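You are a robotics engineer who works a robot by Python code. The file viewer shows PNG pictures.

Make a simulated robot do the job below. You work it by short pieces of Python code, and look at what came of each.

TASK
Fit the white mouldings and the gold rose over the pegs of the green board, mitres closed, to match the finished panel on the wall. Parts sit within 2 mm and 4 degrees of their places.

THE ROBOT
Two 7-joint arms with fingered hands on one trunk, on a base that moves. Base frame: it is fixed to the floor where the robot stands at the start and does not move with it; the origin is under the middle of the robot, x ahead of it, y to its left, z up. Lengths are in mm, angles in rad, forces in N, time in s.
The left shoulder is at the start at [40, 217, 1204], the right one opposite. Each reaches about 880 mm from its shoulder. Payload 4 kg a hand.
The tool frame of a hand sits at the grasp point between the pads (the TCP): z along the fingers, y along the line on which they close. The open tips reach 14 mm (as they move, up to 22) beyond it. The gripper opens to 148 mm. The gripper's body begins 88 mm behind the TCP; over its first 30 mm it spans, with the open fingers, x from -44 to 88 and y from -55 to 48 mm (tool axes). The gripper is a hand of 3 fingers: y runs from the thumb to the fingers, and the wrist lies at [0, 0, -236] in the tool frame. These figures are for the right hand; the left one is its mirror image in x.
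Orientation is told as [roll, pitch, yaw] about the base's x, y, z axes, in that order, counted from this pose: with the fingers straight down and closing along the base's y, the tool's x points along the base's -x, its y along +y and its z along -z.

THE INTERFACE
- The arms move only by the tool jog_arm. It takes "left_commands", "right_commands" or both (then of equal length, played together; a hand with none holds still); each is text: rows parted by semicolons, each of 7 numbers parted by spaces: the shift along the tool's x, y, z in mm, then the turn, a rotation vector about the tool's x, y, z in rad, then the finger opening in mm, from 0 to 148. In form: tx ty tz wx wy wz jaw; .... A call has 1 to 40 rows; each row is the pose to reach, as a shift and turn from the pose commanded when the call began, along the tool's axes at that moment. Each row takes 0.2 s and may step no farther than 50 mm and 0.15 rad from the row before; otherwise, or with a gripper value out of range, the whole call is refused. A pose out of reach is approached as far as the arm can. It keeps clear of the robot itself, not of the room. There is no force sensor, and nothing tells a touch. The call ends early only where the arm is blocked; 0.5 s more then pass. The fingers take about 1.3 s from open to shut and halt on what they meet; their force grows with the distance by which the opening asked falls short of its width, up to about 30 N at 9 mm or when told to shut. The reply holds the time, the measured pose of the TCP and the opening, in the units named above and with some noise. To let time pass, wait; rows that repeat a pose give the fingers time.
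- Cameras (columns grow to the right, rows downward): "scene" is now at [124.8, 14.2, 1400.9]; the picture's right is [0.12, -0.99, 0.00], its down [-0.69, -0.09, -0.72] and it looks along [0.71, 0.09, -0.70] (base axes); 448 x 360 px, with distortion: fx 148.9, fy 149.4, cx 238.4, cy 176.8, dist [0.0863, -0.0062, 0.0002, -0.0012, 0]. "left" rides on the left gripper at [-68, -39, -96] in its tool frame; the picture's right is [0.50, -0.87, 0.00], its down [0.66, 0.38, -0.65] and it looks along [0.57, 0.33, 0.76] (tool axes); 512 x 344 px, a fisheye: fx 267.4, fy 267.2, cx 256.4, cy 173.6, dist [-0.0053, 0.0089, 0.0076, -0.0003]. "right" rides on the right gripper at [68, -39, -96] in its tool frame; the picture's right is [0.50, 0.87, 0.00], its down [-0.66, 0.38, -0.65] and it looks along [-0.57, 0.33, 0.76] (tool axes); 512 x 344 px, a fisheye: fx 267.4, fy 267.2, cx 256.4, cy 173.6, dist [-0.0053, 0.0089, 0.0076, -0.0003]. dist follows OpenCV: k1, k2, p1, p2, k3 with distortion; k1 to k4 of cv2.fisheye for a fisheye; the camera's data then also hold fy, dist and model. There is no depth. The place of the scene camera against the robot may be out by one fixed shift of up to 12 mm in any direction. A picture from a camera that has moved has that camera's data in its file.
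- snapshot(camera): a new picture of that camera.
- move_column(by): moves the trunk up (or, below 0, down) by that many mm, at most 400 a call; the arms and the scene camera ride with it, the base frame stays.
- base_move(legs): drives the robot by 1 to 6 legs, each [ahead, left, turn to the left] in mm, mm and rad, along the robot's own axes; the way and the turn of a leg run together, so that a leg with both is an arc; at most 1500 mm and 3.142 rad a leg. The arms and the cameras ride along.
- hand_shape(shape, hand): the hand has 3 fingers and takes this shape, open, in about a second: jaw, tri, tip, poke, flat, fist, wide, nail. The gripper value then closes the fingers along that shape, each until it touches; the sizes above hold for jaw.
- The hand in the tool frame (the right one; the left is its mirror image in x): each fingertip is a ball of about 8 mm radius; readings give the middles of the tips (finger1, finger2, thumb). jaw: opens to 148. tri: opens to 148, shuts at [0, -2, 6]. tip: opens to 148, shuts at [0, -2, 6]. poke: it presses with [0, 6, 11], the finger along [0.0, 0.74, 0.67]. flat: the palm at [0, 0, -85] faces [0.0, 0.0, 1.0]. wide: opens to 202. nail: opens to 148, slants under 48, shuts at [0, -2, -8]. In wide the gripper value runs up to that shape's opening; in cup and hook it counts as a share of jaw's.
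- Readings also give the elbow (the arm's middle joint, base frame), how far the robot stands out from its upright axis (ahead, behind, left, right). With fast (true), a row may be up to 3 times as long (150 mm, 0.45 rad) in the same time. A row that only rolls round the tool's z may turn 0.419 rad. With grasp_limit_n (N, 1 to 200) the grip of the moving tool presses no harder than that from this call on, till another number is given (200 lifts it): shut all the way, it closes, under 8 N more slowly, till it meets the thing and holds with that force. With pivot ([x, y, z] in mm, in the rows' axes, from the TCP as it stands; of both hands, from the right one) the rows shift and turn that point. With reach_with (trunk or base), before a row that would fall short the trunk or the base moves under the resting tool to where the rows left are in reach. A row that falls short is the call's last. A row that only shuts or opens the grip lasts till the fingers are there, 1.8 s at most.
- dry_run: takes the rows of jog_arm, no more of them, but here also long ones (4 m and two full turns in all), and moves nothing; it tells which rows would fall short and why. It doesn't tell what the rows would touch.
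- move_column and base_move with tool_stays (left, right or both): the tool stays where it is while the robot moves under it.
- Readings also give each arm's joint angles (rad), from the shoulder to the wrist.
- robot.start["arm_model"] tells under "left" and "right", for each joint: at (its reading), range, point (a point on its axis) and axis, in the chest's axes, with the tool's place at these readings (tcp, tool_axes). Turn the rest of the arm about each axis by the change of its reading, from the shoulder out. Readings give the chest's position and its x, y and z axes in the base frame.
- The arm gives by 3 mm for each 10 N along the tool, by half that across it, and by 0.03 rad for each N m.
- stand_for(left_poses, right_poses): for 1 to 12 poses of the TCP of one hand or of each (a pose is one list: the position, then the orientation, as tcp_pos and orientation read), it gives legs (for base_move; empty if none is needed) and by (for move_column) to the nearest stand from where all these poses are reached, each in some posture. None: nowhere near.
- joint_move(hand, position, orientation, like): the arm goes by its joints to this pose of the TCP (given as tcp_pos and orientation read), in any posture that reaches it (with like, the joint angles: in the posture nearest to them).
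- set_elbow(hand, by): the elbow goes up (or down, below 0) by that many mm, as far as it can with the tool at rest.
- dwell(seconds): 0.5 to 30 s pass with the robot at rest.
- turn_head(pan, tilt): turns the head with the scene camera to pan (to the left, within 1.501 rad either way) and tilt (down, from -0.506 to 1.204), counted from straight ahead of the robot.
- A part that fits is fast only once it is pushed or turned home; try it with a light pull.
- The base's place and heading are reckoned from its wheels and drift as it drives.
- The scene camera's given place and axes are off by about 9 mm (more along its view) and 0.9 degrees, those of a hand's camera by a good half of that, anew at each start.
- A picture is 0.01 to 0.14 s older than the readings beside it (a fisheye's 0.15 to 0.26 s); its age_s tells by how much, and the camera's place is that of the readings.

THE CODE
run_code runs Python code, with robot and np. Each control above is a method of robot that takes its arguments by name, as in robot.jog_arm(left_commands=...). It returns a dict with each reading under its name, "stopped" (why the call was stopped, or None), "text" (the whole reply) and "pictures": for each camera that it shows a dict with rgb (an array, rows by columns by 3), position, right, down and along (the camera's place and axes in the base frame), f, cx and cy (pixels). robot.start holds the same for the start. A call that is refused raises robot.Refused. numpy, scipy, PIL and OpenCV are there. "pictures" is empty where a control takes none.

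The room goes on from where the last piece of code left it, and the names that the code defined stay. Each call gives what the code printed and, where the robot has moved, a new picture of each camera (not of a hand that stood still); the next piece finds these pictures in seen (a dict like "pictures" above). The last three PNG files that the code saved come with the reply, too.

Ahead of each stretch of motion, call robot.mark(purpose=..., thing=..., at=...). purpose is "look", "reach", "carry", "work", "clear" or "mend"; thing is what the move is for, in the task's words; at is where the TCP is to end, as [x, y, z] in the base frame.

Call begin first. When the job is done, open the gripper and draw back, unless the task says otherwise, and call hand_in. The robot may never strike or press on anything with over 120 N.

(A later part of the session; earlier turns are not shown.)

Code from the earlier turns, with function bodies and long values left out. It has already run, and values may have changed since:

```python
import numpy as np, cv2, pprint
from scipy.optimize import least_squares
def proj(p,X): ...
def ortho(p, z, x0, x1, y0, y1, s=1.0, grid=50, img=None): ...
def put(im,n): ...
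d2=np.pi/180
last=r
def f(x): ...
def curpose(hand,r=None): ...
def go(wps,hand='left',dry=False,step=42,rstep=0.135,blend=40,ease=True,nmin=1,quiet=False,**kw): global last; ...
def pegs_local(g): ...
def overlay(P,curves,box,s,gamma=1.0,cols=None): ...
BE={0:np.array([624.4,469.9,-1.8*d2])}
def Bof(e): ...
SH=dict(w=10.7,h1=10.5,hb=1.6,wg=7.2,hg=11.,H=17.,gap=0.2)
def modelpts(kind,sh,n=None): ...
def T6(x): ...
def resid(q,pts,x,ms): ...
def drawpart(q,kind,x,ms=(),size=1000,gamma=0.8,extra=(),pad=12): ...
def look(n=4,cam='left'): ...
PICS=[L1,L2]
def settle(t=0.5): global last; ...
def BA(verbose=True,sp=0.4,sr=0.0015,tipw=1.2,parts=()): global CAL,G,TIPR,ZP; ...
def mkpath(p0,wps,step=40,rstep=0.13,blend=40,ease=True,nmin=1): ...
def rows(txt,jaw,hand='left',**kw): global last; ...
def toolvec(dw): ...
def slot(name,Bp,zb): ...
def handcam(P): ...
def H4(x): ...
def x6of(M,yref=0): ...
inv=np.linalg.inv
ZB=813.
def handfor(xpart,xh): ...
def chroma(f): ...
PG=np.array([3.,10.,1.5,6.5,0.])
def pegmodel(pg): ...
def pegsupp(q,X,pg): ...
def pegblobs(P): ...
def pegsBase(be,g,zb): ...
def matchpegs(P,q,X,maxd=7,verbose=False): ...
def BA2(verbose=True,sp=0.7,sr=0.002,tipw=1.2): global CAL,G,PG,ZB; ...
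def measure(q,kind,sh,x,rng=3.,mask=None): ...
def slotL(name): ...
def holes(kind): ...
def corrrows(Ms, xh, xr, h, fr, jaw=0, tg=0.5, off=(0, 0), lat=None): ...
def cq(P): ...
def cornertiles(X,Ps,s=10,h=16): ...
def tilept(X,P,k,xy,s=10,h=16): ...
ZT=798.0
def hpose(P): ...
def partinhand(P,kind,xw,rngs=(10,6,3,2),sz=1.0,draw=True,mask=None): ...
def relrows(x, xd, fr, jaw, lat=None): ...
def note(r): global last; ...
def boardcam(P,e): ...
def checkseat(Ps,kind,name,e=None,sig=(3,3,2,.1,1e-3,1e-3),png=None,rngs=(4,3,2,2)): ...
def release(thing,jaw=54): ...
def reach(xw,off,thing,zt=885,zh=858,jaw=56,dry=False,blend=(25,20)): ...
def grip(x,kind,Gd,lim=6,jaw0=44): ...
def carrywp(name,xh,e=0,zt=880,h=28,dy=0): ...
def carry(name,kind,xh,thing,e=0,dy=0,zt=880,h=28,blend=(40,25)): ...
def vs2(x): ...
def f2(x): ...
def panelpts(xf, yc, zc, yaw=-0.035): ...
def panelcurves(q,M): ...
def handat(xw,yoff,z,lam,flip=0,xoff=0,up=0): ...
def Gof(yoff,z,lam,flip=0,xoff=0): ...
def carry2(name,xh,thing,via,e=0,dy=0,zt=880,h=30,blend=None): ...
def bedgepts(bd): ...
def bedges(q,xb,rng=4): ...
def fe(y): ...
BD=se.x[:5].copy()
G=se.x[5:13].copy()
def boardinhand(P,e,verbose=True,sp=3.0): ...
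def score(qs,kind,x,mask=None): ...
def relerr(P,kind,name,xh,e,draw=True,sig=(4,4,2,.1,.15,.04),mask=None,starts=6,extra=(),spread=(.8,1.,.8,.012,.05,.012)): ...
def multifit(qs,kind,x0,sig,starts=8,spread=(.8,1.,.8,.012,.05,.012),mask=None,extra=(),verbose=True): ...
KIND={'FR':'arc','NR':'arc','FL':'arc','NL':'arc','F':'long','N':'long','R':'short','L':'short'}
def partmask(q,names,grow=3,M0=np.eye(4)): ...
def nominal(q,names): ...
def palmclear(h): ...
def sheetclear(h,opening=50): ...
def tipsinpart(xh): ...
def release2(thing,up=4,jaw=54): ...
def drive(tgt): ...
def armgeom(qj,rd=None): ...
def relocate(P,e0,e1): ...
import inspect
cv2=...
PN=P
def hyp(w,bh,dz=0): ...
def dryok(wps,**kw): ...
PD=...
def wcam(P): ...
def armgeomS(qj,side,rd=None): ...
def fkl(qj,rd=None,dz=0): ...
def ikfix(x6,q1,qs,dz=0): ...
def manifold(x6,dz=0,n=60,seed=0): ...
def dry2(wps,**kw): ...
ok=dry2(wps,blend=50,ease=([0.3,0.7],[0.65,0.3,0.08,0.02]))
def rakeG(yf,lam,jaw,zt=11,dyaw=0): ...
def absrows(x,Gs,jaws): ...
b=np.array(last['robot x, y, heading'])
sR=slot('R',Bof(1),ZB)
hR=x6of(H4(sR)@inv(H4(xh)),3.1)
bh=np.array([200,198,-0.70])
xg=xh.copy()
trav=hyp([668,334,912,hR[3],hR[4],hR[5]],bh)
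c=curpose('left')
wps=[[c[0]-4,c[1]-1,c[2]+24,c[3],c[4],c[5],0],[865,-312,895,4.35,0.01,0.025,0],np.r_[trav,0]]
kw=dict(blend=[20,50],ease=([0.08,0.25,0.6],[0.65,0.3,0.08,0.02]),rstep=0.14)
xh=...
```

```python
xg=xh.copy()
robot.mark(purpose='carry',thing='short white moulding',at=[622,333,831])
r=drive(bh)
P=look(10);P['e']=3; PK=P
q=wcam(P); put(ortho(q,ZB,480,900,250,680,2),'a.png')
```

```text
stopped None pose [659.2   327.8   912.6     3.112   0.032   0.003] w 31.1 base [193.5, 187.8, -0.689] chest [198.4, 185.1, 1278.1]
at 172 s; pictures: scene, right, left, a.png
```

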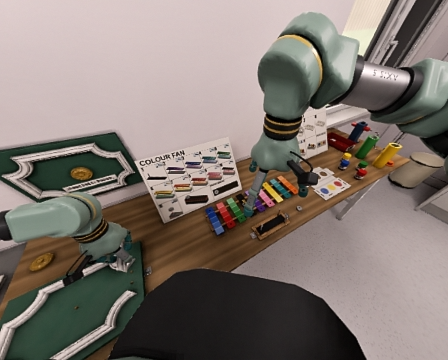

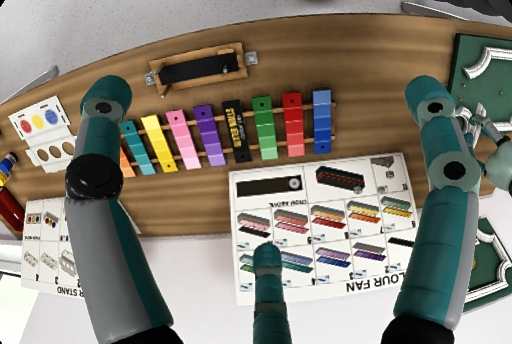

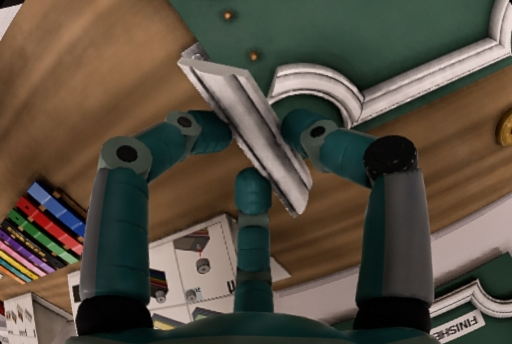

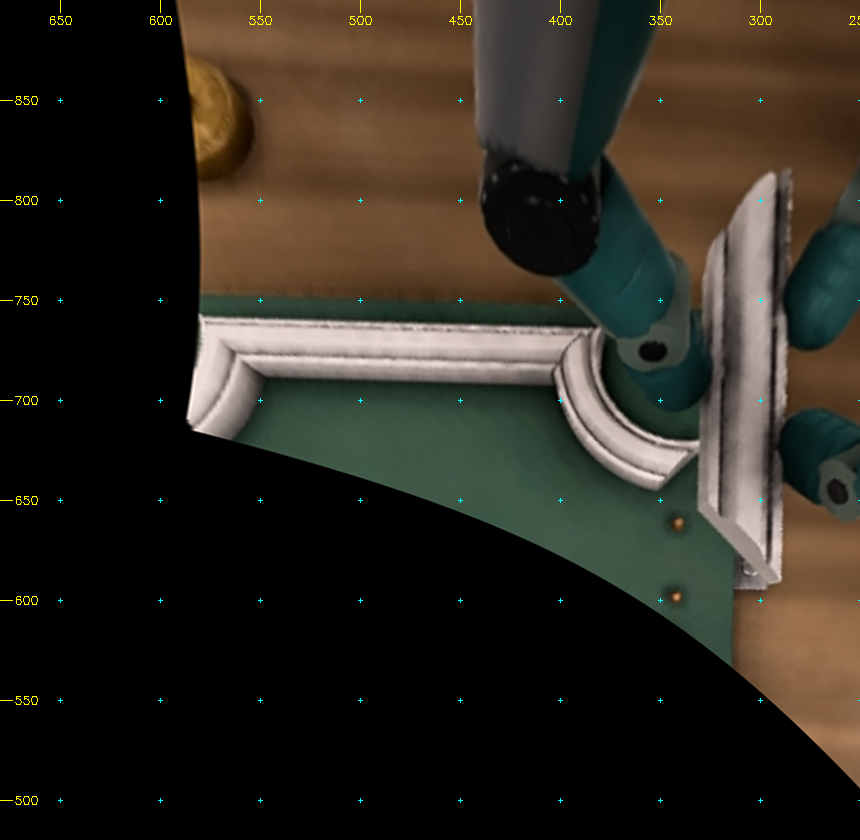

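```python
BE[2]=BE[1].copy(); BE[3]=BE[1]+[-3.5,3,0]
relocate(PK,3,3)
q=boardcam(PK,3); cv,cols=nominal(q,['FR','F','FL','R','NR'])
put(overlay(PK,cv,np.array([160,0,512,160]),4,0.8,cols),'a.png')
print(slot('R',Bof(3),ZB))
```

```text
pegs [3, 4] edges 39 med 0.09 shift [-0.259  0.044 -0.658 -0.001 -0.001 -0.   ] sd [0.5  0.2  0.75]
board [623.192 476.858 815.974  -0.028   0.001   0.   ] was [623.192 476.858  -0.028]
[619.381 342.49  815.25   -0.028   0.      0.   ]
at 172 s; pictures: a.png
```

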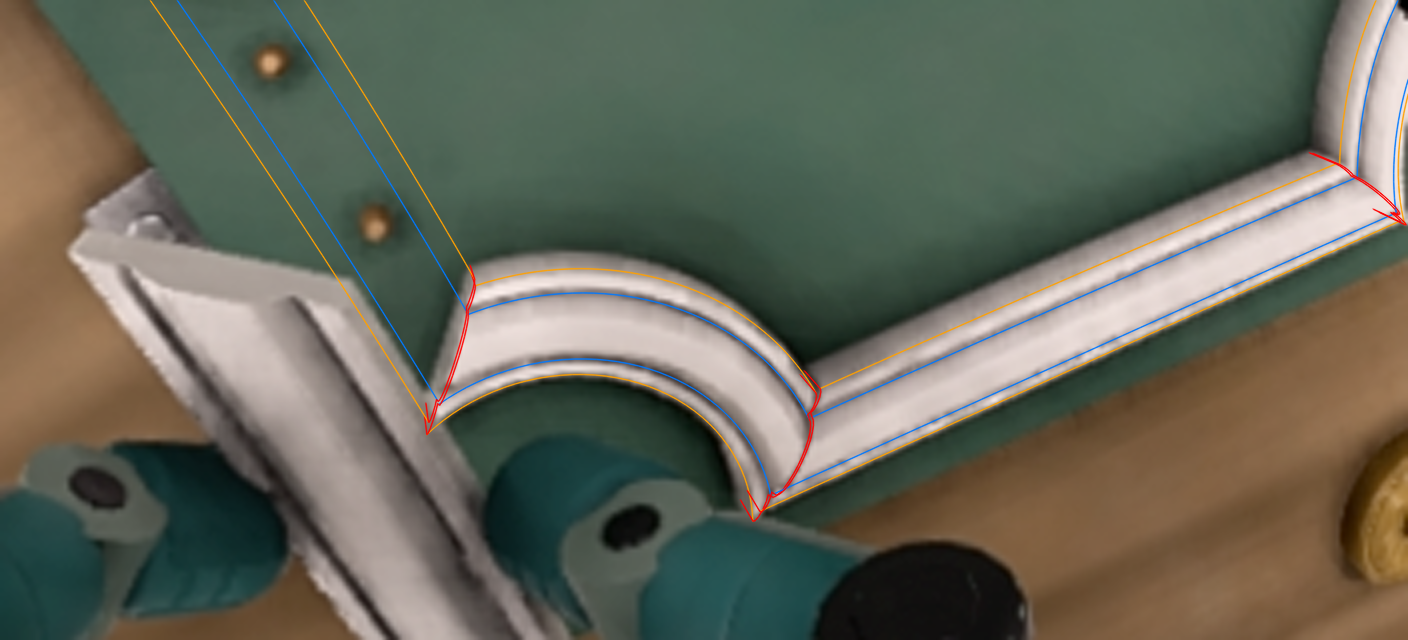

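```python
src=inspect.getsource(measure); print([l for l in src.split('\n') if 'mask' in l])
ALLN=['FR','NR','FL','NL','L','F','N']
def heldmask(q,kind,xh,grow=4):
    m_=np.zeros(q['rgb'].shape[:2],np.uint8); S,_=modelpts(kind,SH); H=H4(xh); W=S.reshape(-1,3)@H[:3,:3].T+H[:3,3]
    uv=np.round(proj(q,W)).astype(np.int32).reshape(S.shape[0],S.shape[1],2)
    for j in range(S.shape[1]-1): cv2.fillConvexPoly(m_,cv2.convexHull(uv[:,j:j+2].reshape(-1,2)),1)
    return cv2.dilate(m_,np.ones((2*grow+1,2*grow+1)))>0
def seatfit(Ps,name,names,held=None,sig=(2,2,1,.05,.003,.003)):
    x=slotL(name).copy(); xp=x.copy(); kind=KIND[name]; pts=modelpts(kind,SH)[1]; qs=[];mk=[]
    for P in Ps:
        if 'qb' not in P: P['qb']=boardcam(P,P['e'])
        q=P['qb']; m_=partmask(q,[n for n in names if n!=name],2)
        if 'held' in P: m_|=heldmask(handcam(P),*P['held'])
        qs.append(q); mk.append(m_)
    for rg in (3,2,1.5):
        MS=[measure(q,kind,SH,x,rg,m_) for q,m_ in zip(qs,mk)]
        s=least_squares(lambda y:np.r_[np.concatenate([resid(q,pts,y,ms) for q,ms in zip(qs,MS)])/(0.25*rg),(y-xp)/np.array(sig)],x,loss='cauchy',x_scale=[1,1,1,.02,.02,.02]); x=s.x
    xr=x6of(inv(H4(xp))@H4(x)); print(name,'seat',xr[:3].round(2),(xr[3:]/d2).round(2),[len(a) for a in MS]); return x
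PK['held']=('short',xg)
SEAT={}
for nm in ALLN: SEAT[nm]=seatfit([PD,PK,PN],nm,ALLN)
```

```text
['def measure(q,kind,sh,x,rng=3.,mask=None):', '    out=[m for m in measure0(q,kind,sh,x,rng,mask)]', '        if not(6<u[0]<Ww-7 and 6<u[1]<Hh-7) or (mask is not None and mask[int(round(u[1])),int(round(u[0]))]): continue']
FR seat [-0.39 -0.   -0.12] [-0.27  0.07  0.07] [125, 130, 61]
NR seat [ 0.62 -0.38  0.24] [-0.37  0.16 -0.02] [110, 0, 41]
FL seat [ 0.75 -0.12  0.16] [-0.    0.05  0.02] [50, 31, 0]
NL seat [-0.43 -0.84  0.18] [-0.33  0.01 -0.01] [12, 0, 0]
L seat [ 0.39 -0.49  0.07] [-0.41  0.   -0.  ] [4, 0, 0]
F seat [0.28 0.25 0.05] [-0.04  0.   -0.01] [196, 182, 0]
N seat [-0.18  1.3   0.78] [ 0.14  3.22 -0.18] [138, 0, 116]
at 172 s; pictures: none, as the robot has not moved
```

```python
def boardjoint(P,e,names,held=None,x0=None,verbose=True):
    h=hpose(P); q=handcam(P)
    x0=x6of(inv(H4(h))@H4([BE[e][0],BE[e][1],ZB,BE[e][2],0,0]),BE[e][2]-h[3]) if x0 is None else x0
    x=x0.copy(); L=np.c_[pegs_local(G),np.zeros(17)]; X=bedgepts(BD)[0]; hm=heldmask(q,*held) if held else np.zeros(q['rgb'].shape[:2],bool)
    PT={nm:modelpts(KIND[nm],SH)[1]@H4(SEAT[nm])[:3,:3].T+H4(SEAT[nm])[:3,3] for nm in names}
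    for rg in (7,4,2.5,1.5):
        R,t=T6(x); MS={}
        for nm in names:
            mk=hm|partmask(q,[n for n in names if n!=nm],1,H4(x))
            try: MS[nm]=measure(q,KIND[nm],SH,x6of(H4(x)@H4(SEAT[nm])),rg,mk)
            except Exception: MS[nm]=[]
        em=bedges(q,x,max(rg,2.5)); sup={}
        if rg<3:
            sup=matchpegs(P,q,L@R.T+t,maxd=3)
            sup={i:v for i,v in sup.items() if i in (3,4,16)}
        ids=list(sup); ob=np.array([sup[i] for i in ids])
        def f(y):
            R,t=T6(y); pg=((pegsupp(q,L[ids]@R.T+t,PG)-ob)/0.55).ravel() if ids else []
            return np.r_[pg,resid(q,X,y,em)/max(.5,.25*rg),np.concatenate([resid(q,PT[nm],y,MS[nm]) for nm in names])/max(.7,.3*rg),(y-x0)/[10,10,3,.03,.005,.005]]
        s=least_squares(f,x,loss='cauchy',x_scale=[1,1,1,.01,.01,.01]); x=s.x
    sd=np.sqrt(np.diag(inv(s.jac.T@s.jac)))
    if verbose: print('pegs',ids,'edges',len(em),{k:len(v) for k,v in MS.items() if v},'shift',(x-x0).round(3),'sd',sd[:3].round(2))
    return x
print(boardjoint(PK,3,ALLN,('short',xg)).round(3),boardinhand(PK,3).round(3))
sl=slot('R',Bof(3),ZB+20); sl=x6of(H4(sl)@H4([0,-1.2,0,0,0,0])); tg=x6of(H4(sl)@inv(H4(xg)),3.1); print(tg)
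wps=[np.r_[tg+[3,0,22,0,0,0],0],np.r_[tg,0]]
kw=dict(blend=20,ease=([0.3,0.7],[0.65,0.3,0.08,0.02]),step=30)
ok=dry2(wps,**kw); print(ok)
if ok=='OK':
    robot.mark(purpose='carry',thing='short white moulding',at=[float(tg[0]),float(tg[1]),831])
    go(wps,**kw); P=look(8);P['e']=3; PL=P
```

```text
pegs [3, 4] edges 39 {'FR': 137, 'FL': 32, 'F': 188} shift [ 0.182 -0.027  0.942  0.    -0.001 -0.   ] sd [0.13 0.11 0.29]
pegs [3, 4] edges 39 med 0.09 shift [-0.279  0.045 -0.657 -0.001 -0.001 -0.   ] sd [0.5  0.2  0.75]
[  38.92  -145.143 -101.087   -3.14     0.03     0.005] [  38.743 -145.139 -101.305   -3.141    0.03     0.005]
[619.049 334.906 851.106   3.109   0.022  -0.001]
OK
rows 7 stopped None pose [616.2   332.4   851.9     3.112   0.022   0.006] err [-2.849 -2.506  0.794  0.003  0.     0.008] w 31.1 
 tips [[-18.4, 10.8, 5.1], [17.5, 10.0, 4.8], [0.3, -22.9, 6.3]] q [0.375, 1.438, -1.114, 2.346, 1.333, -1.41, 0.494] elbow [620.2, 580.0, 1213.7] chest [198.0, 185.1, 1277.8]
at 174 s; pictures: scene, left
```

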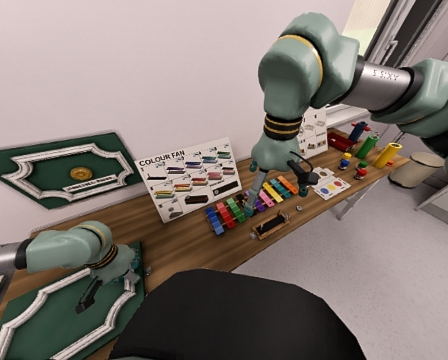

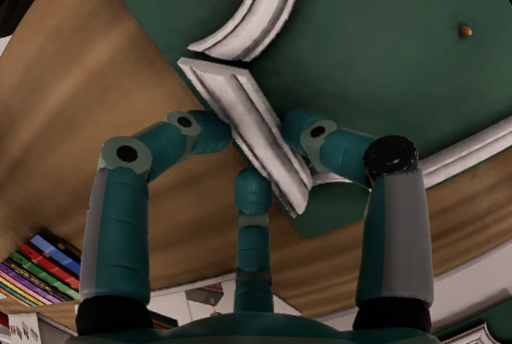

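```python
def relerr2(P,kind,name,xh0,e,names,sig=(0.5,1.5,0.6,.05,.08,.02),spread=(.3,.5,.3,.005,.02,.005),starts=3):
    xb=boardjoint(P,e,names,(kind,xh0)); q=handcam(P)
    xh,MS=multifit([q],kind,xh0,sig,starts,spread=spread)
    Ms=H4(xb)@H4(slotL(name)); rel=inv(Ms)@H4(xh); xr=x6of(rel,xh[3]-x6of(Ms,xh[3])[3])
    hl=holes(kind); he=hl@rel[:3,:3].T+rel[:3,3]-hl
    print('part in slot frame',xr[:3].round(2),(xr[3:]/d2).round(2),'holes',he.round(2).tolist())
    qb=dict(q); M=inv(H4(xb)); qb['position']=M[:3,:3]@q['position']+M[:3,3]
    for k in('right','down','along'): qb[k]=M[:3,:3]@q[k]
    P['qb']=qb; P['xb']=xb; P['held']=(kind,xh)
    cv,cols=nominal(qb,['FR','NR','F',name]); put(overlay(P,cv,np.array([150,0,400,250]),4,0.8,cols),'b.png')
    put(drawpart(q,kind,xh,MS[0],pad=25),'a.png')
    return xh,Ms,xr
xh,Ms,xr=relerr2(PL,'short','R',xg,3,ALLN)
```

```text
pegs [16] edges 24 {'FR': 11, 'NR': 88, 'F': 115} shift [ 1.777  1.371 -1.687  0.001 -0.002 -0.001] sd [0.13 0.1  0.17]
  score 71.9 [ -0.13  -6.   -15.76] [-179.86    1.45    0.14]
  score 70.6 [ -0.11  -5.98 -15.75] [-179.92    1.47    0.02]
  score 70.1 [ -0.12  -6.   -15.72] [-179.86    1.49    0.17]
part in slot frame [-1.04 -2.16 22.09] [ 0.01 -0.34  0.19] holes [[-1.04, -2.16, 22.15], [-1.04, -2.15, 22.03]]
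at 174 s; pictures: b.png, a.png
```

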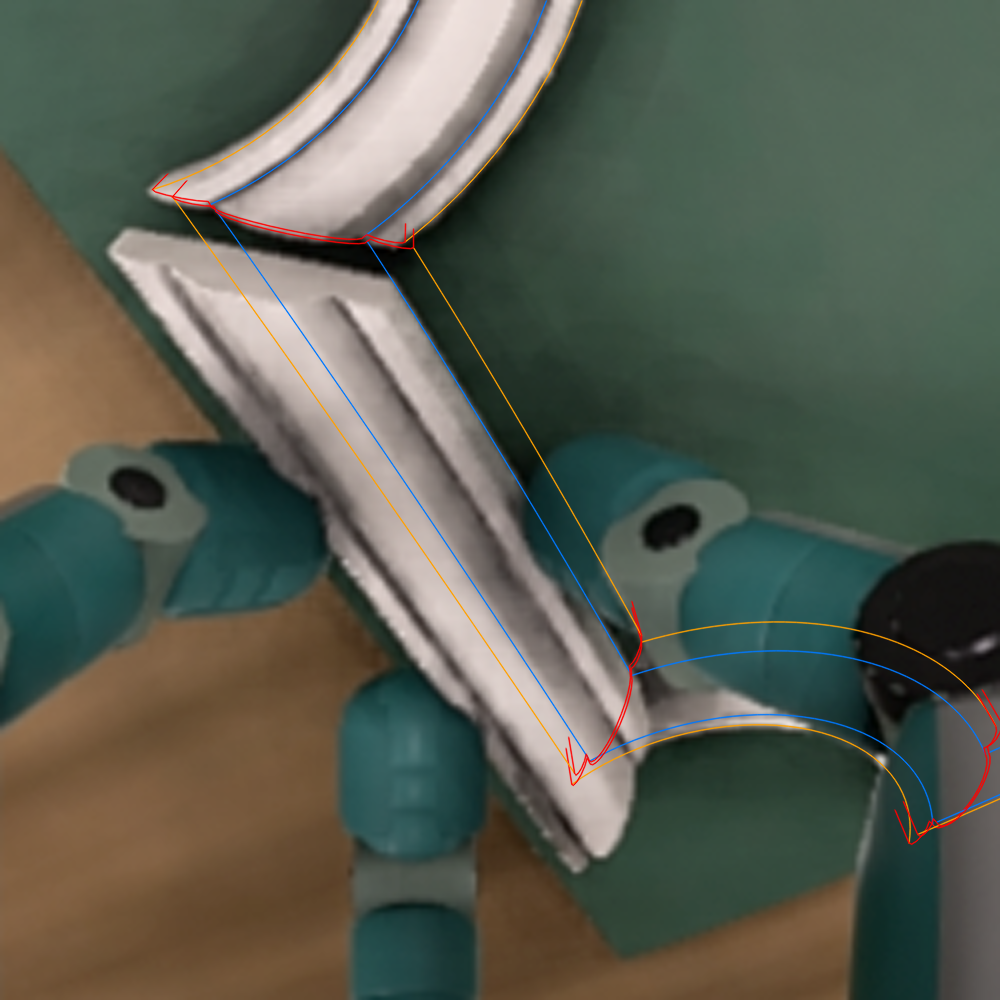

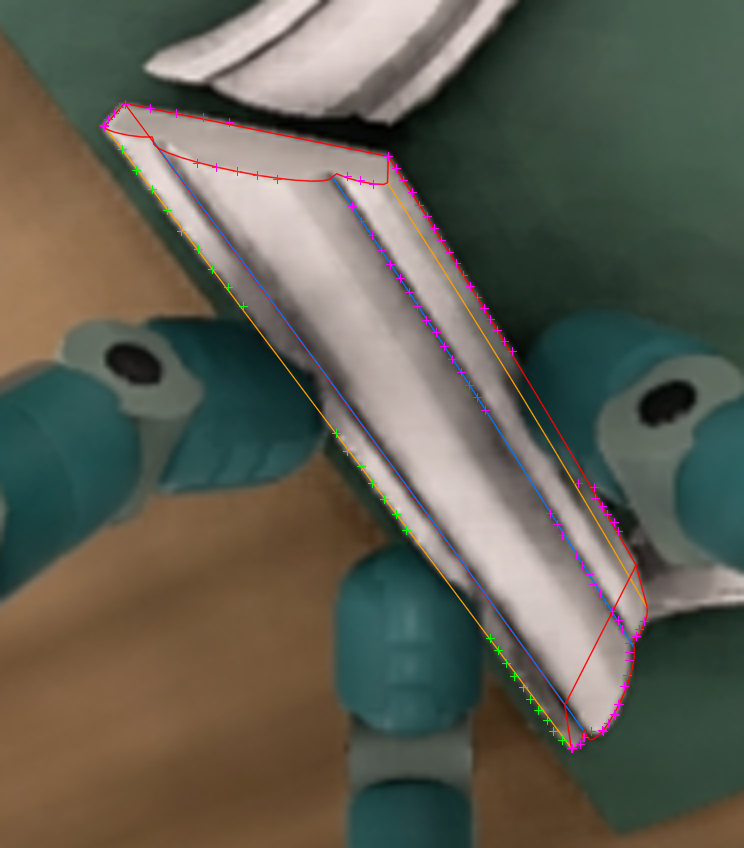

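```python
xg=xh.copy()
txt=corrrows(Ms,xh,xr,10.3,[.25,.65,.93,1,1],off=(0,-0.5),tg=.5,lat=[.45,.8,1,1,1]); print(txt)
rows(txt,0)
P=look(8);P['e']=3; PL2=P
xh,Ms,xr=relerr2(P,'short','R',xg,3,ALLN)
```

```text
0.47 -0.67 2.97 0.0013 0.0007 0.0000 0.0; 0.85 -1.14 7.70 0.0023 0.0013 0.0001 0.0; 1.07 -1.40 11.01 0.0029 0.0016 0.0001 0.0; 1.07 -1.38 11.83 0.0029 0.0016 0.0001 0.0; 1.07 -1.38 11.83 0.0029 0.0016 0.0001 0.0
stopped None pose [619.3   333.7   838.3     3.112   0.028   0.003] w 31.1 tips [[-18.4, 10.8, 5.1], [17.5, 10.0, 4.8], [0.3, -22.9, 6.3]] t 175.0
pegs [16] edges 37 {'FR': 15, 'NR': 53, 'F': 104} shift [ 0.91   3.2    0.183  0.    -0.004  0.   ] sd [0.11 0.11 0.14]
  score 62.7 [ -0.07  -5.91 -15.82] [-180.06    1.48   -0.01]
  score 60.1 [ -0.07  -5.94 -15.86] [-179.96    1.41    0.09]
  score 59.0 [ -0.07  -5.92 -15.8 ] [-180.02    1.58    0.02]
part in slot frame [0.79 0.74 7.59] [-0.15 -0.13  0.22] holes [[0.79, 0.79, 7.66], [0.79, 0.69, 7.53]]
at 175 s; pictures: scene, left, b.png, a.png
```

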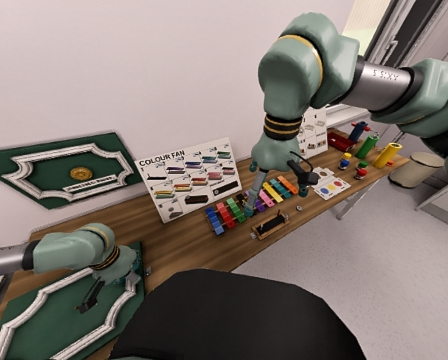

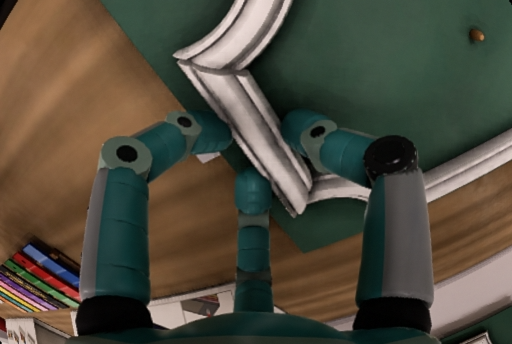

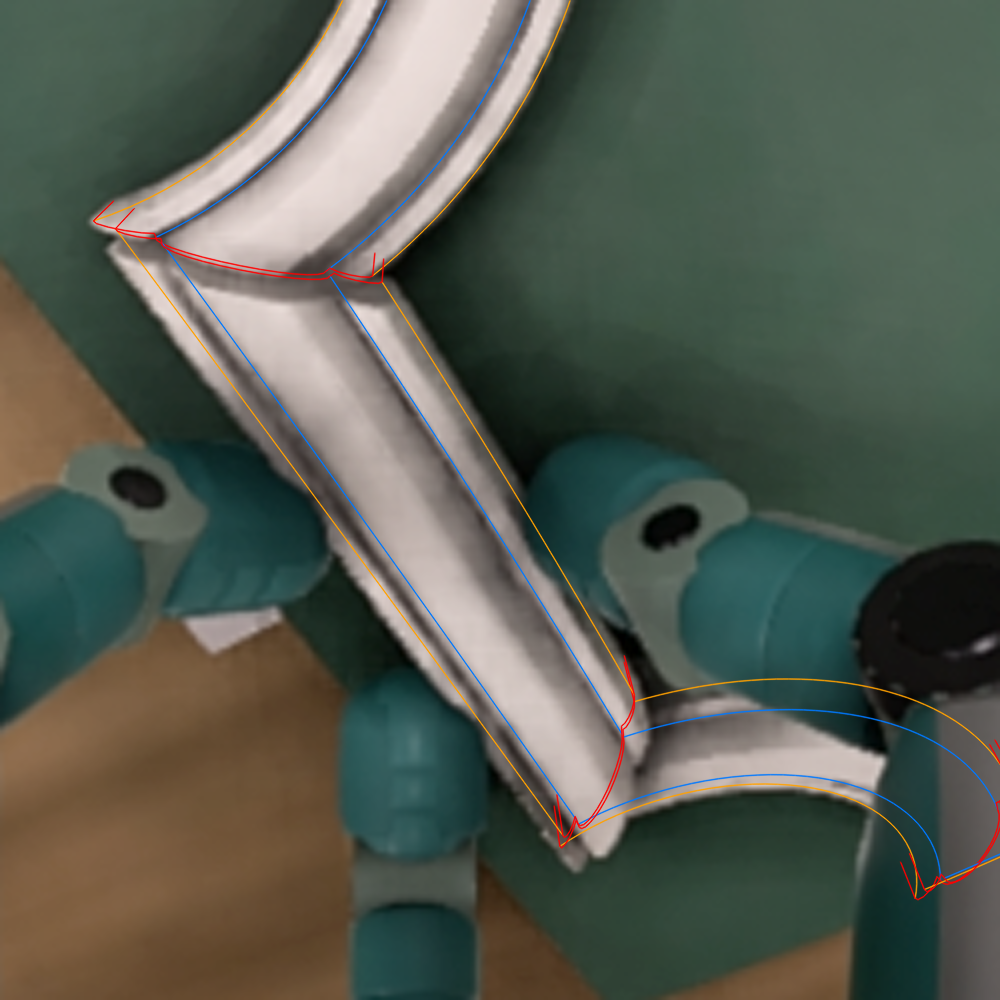

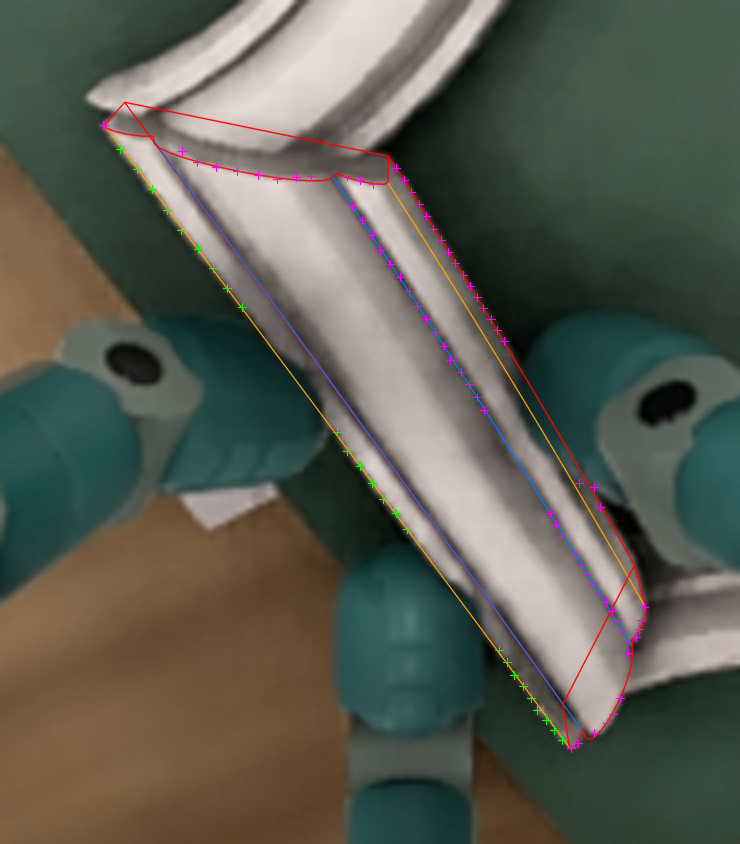

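```python
robot.mark(purpose='work',thing='short white moulding',at=[619,333,830])
txt=corrrows(Ms,xh,xr,-1.5,[.15,.42,.7,.93,1],off=(0.1,0.0),tg=0,lat=[.85,1,1,1,1]); print(txt)
rows(txt,0)
P=look(8);P['e']=3; PL3=P
xh,Ms,xr=relerr2(P,'short','R',xh,3,ALLN,sig=(1,2,2,.05,.1,.03),starts=4); print(tipsinpart(xh))
```

```text
-0.56 0.66 1.35 0.0000 -0.0001 -0.0023 0.0; -0.65 0.83 3.80 0.0000 -0.0001 -0.0027 0.0; -0.64 0.89 6.35 0.0000 -0.0001 -0.0027 0.0; -0.64 0.94 8.44 0.0000 -0.0001 -0.0027 0.0; -0.63 0.96 9.08 0.0000 -0.0001 -0.0027 0.0
stopped None pose [618.6   333.9   831.2     3.11    0.029   0.001] w 31.3 tips [[-18.4, 10.8, 5.1], [17.5, 10.0, 4.8], [0.3, -22.9, 6.3]] t 176.4
pegs [16] edges 35 {'FR': 18, 'NR': 50, 'F': 102} shift [ 0.454  2.526  0.835  0.    -0.003 -0.   ] sd [0.11 0.11 0.13]
  score 47.9 [ -0.47  -5.82 -16.13] [-180.19    0.53   -0.63]
  score 47.5 [ -0.47  -5.82 -16.17] [-180.15    0.46   -0.54]
  score 46.8 [ -0.58  -5.8  -16.21] [-180.16    0.51   -0.58]
part in slot frame [0.29 0.02 0.18] [-0.34  0.91  0.68] holes [[0.29, 0.12, 0.39], [0.28, -0.09, -0.04]]
[[-18.9, -16.8, 10.7], [17.0, -15.9, 11.4], [-0.3, 17.0, 10.0]]
at 176 s; pictures: scene, left, b.png, a.png
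```

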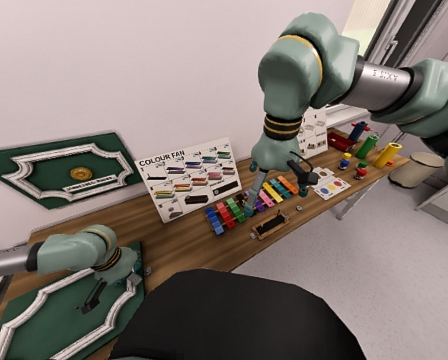

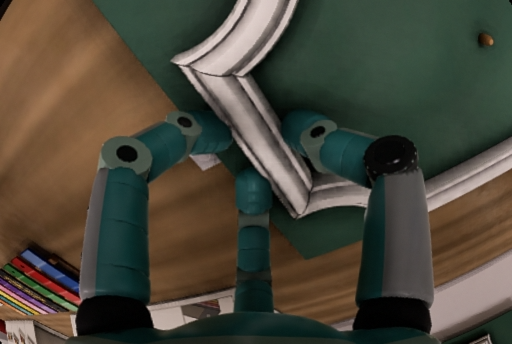

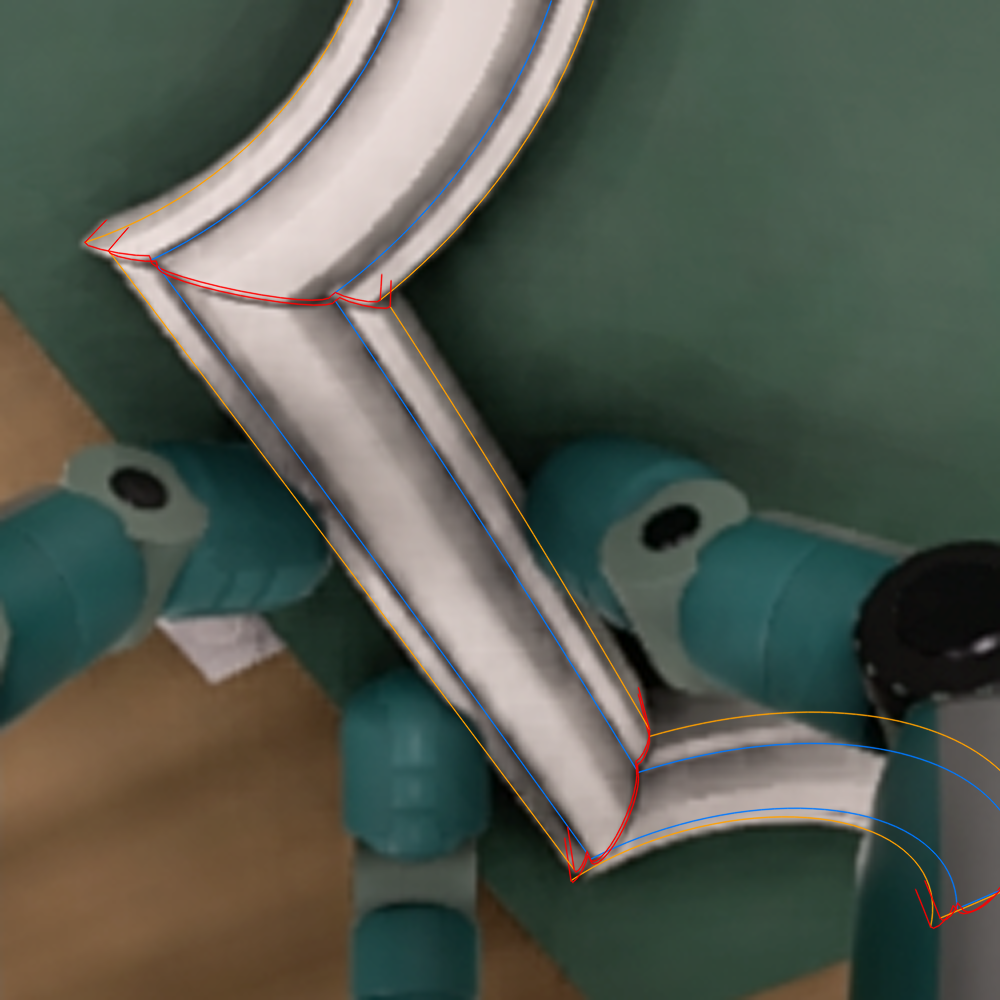

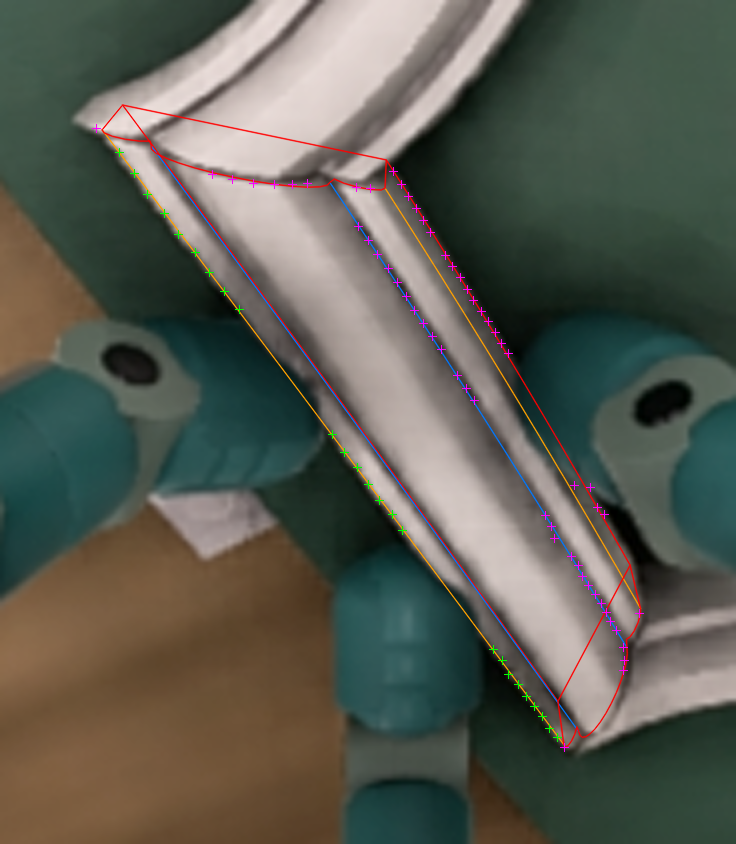

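```python
release2('short white moulding',up=4)
P=look(10);P['e']=3; PR=P
xb=boardjoint(P,3,ALLN,('short',x6of(H4([0,0,-3,0,0,0])@H4(xh),xh[3]))); 
def qbof(P,xb):
    q=handcam(P); M=inv(H4(xb)); q['position']=M[:3,:3]@q['position']+M[:3,3]
    for k in('right','down','along'): q[k]=M[:3,:3]@q[k]
    return q
P['qb']=qbof(P,xb); ALLN=ALLN+['R']; SEAT['R']=seatfit([P],'R',ALLN)
tiles=[]
for i,Pp in enumerate(PICS):
    try: q=wcam(Pp)
    except Exception as ex: continue
    X=np.array([[850,584,805.]]); d=X[0]-q['position']
    if Pp.get('e',0)==2 or d@q['along']<0: continue
    uv=proj(q,X)[0]
    if 25<uv[0]<487 and 25<uv[1]<319:
        r_=int(np.clip(50*267/np.linalg.norm(d),20,80)); u0=np.round(uv).astype(int)
        im=cv2.getRectSubPix(np.clip(Pp['rgb'],0,255).astype(np.uint8),(2*r_,2*r_),tuple(map(float,u0))); im=cv2.resize(im,(300,300),interpolation=cv2.INTER_CUBIC)
        cv2.putText(im,'%d d%d'%(i,np.linalg.norm(d)),(3,15),0,0.5,(255,255,0),1); tiles.append(im)
print(len(tiles))
tiles=tiles[:25]
while len(tiles)%5: tiles.append(np.zeros((300,300,3),np.uint8))
put(np.vstack([np.hstack(tiles[i:i+5]) for i in range(0,len(tiles),5)]),'a.png')
```

```text
stopped None pose [618.6   334.    833.3     3.111   0.028   0.002] w 45.2 tips [[-24.9, 15.0, 4.9], [24.2, 14.2, 5.1], [-0.2, -31.5, 5.9]] t 177.3
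pegs [16] edges 38 {'FR': 17, 'NR': 51, 'F': 96} shift [ 0.427  2.448  0.757 -0.    -0.003 -0.   ] sd [0.11 0.11 0.13]
R seat [0.08 0.65 0.56] [ 0.09  0.05 -0.  ] [76]
29
at 177 s; pictures: scene, left, a.png
```

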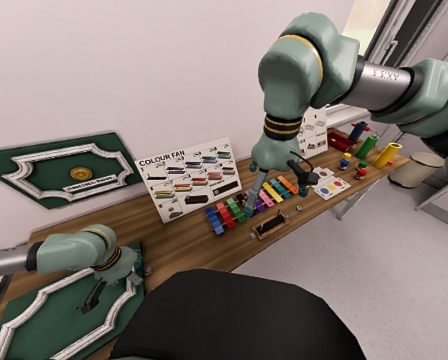

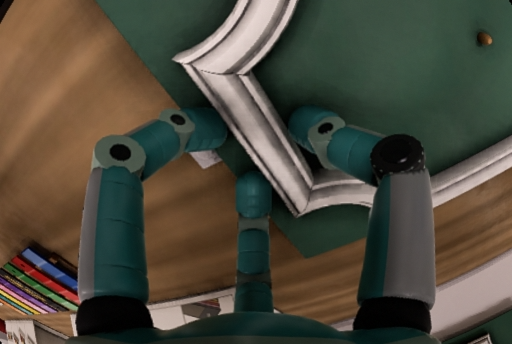

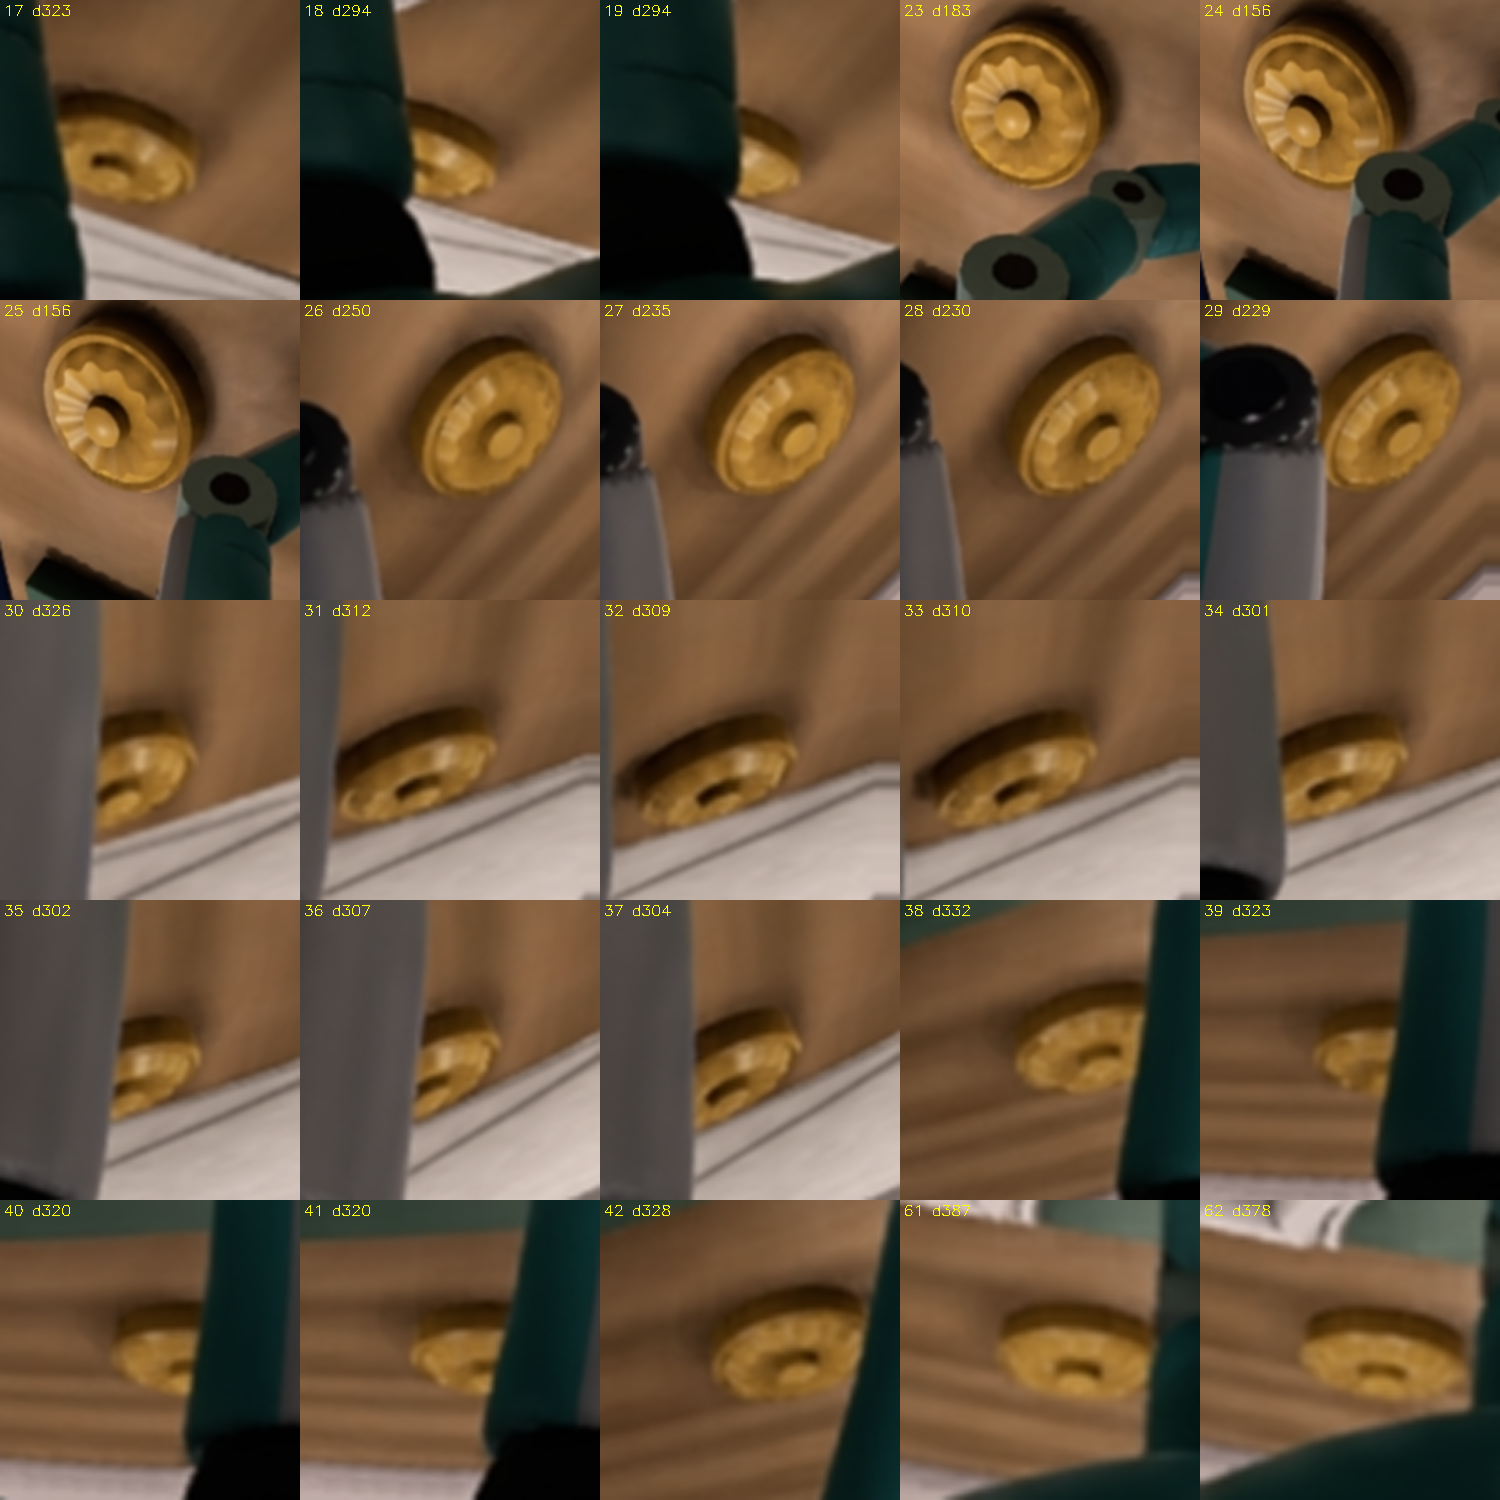

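```python
def wc(P):
    return cq(P) if 'dv' in P else wcam(P)
def rosecurves(q,x,sh):
    tt=np.linspace(0,2*np.pi,73); H=H4(x); out=[]
    for r_,z_ in ((sh[0],0),(sh[0],sh[1]),(sh[2],sh[3])):
        out.append(proj(q,np.c_[r_*np.cos(tt),r_*np.sin(tt),np.full(73,z_)]@H[:3,:3].T+H[:3,3]))
    return out
RS=np.array([29,10,7,18.]); xro=np.array([848,584,ZT,0,0,0.])
ims=[]
for i in (23,24,25,28,32,26):
    Pp=PICS[i]; q=wc(Pp); cv=rosecurves(q,xro,RS); c_=cv[1].mean(0); r_=int(45*267/np.linalg.norm(xro[:3]-q['position']))
    box=np.r_[c_-r_,c_+r_].round().astype(int); box=np.clip(box,0,None); s=500/(2*r_)
    im=overlay(Pp,cv,box,s,0.8,[(255,0,0),(0,255,0),(0,128,255)]); t_=np.zeros((510,510,3),np.uint8); t_[:im.shape[0],:im.shape[1]]=im[:510,:510]; ims.append(t_); print(i,'dv' in Pp,q['position'].round(0),box,s)
put(np.vstack([np.hstack(ims[:3]),np.hstack(ims[3:])]),'a.png')
put(ortho(wc(PICS[23]),ZT+13,805,890,540,625,10,grid=10),'b.png')
```

```text
23 True [945. 538. 956.] [ 57  29 181 153] 4.032258064516129
24 True [951. 536. 914.] [ 10  60 158 208] 3.3783783783783785
25 False [951. 534. 913.] [  8  62 154 208] 3.4246575342465753
28 False [667. 645. 931.] [409 121 511 223] 4.901960784313726
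32 False [902. 297. 909.] [439 222 515 298] 6.578947368421052
26 True [661. 644. 960.] [404 108 498 202] 5.319148936170213
at 177 s; pictures: a.png, b.png
```

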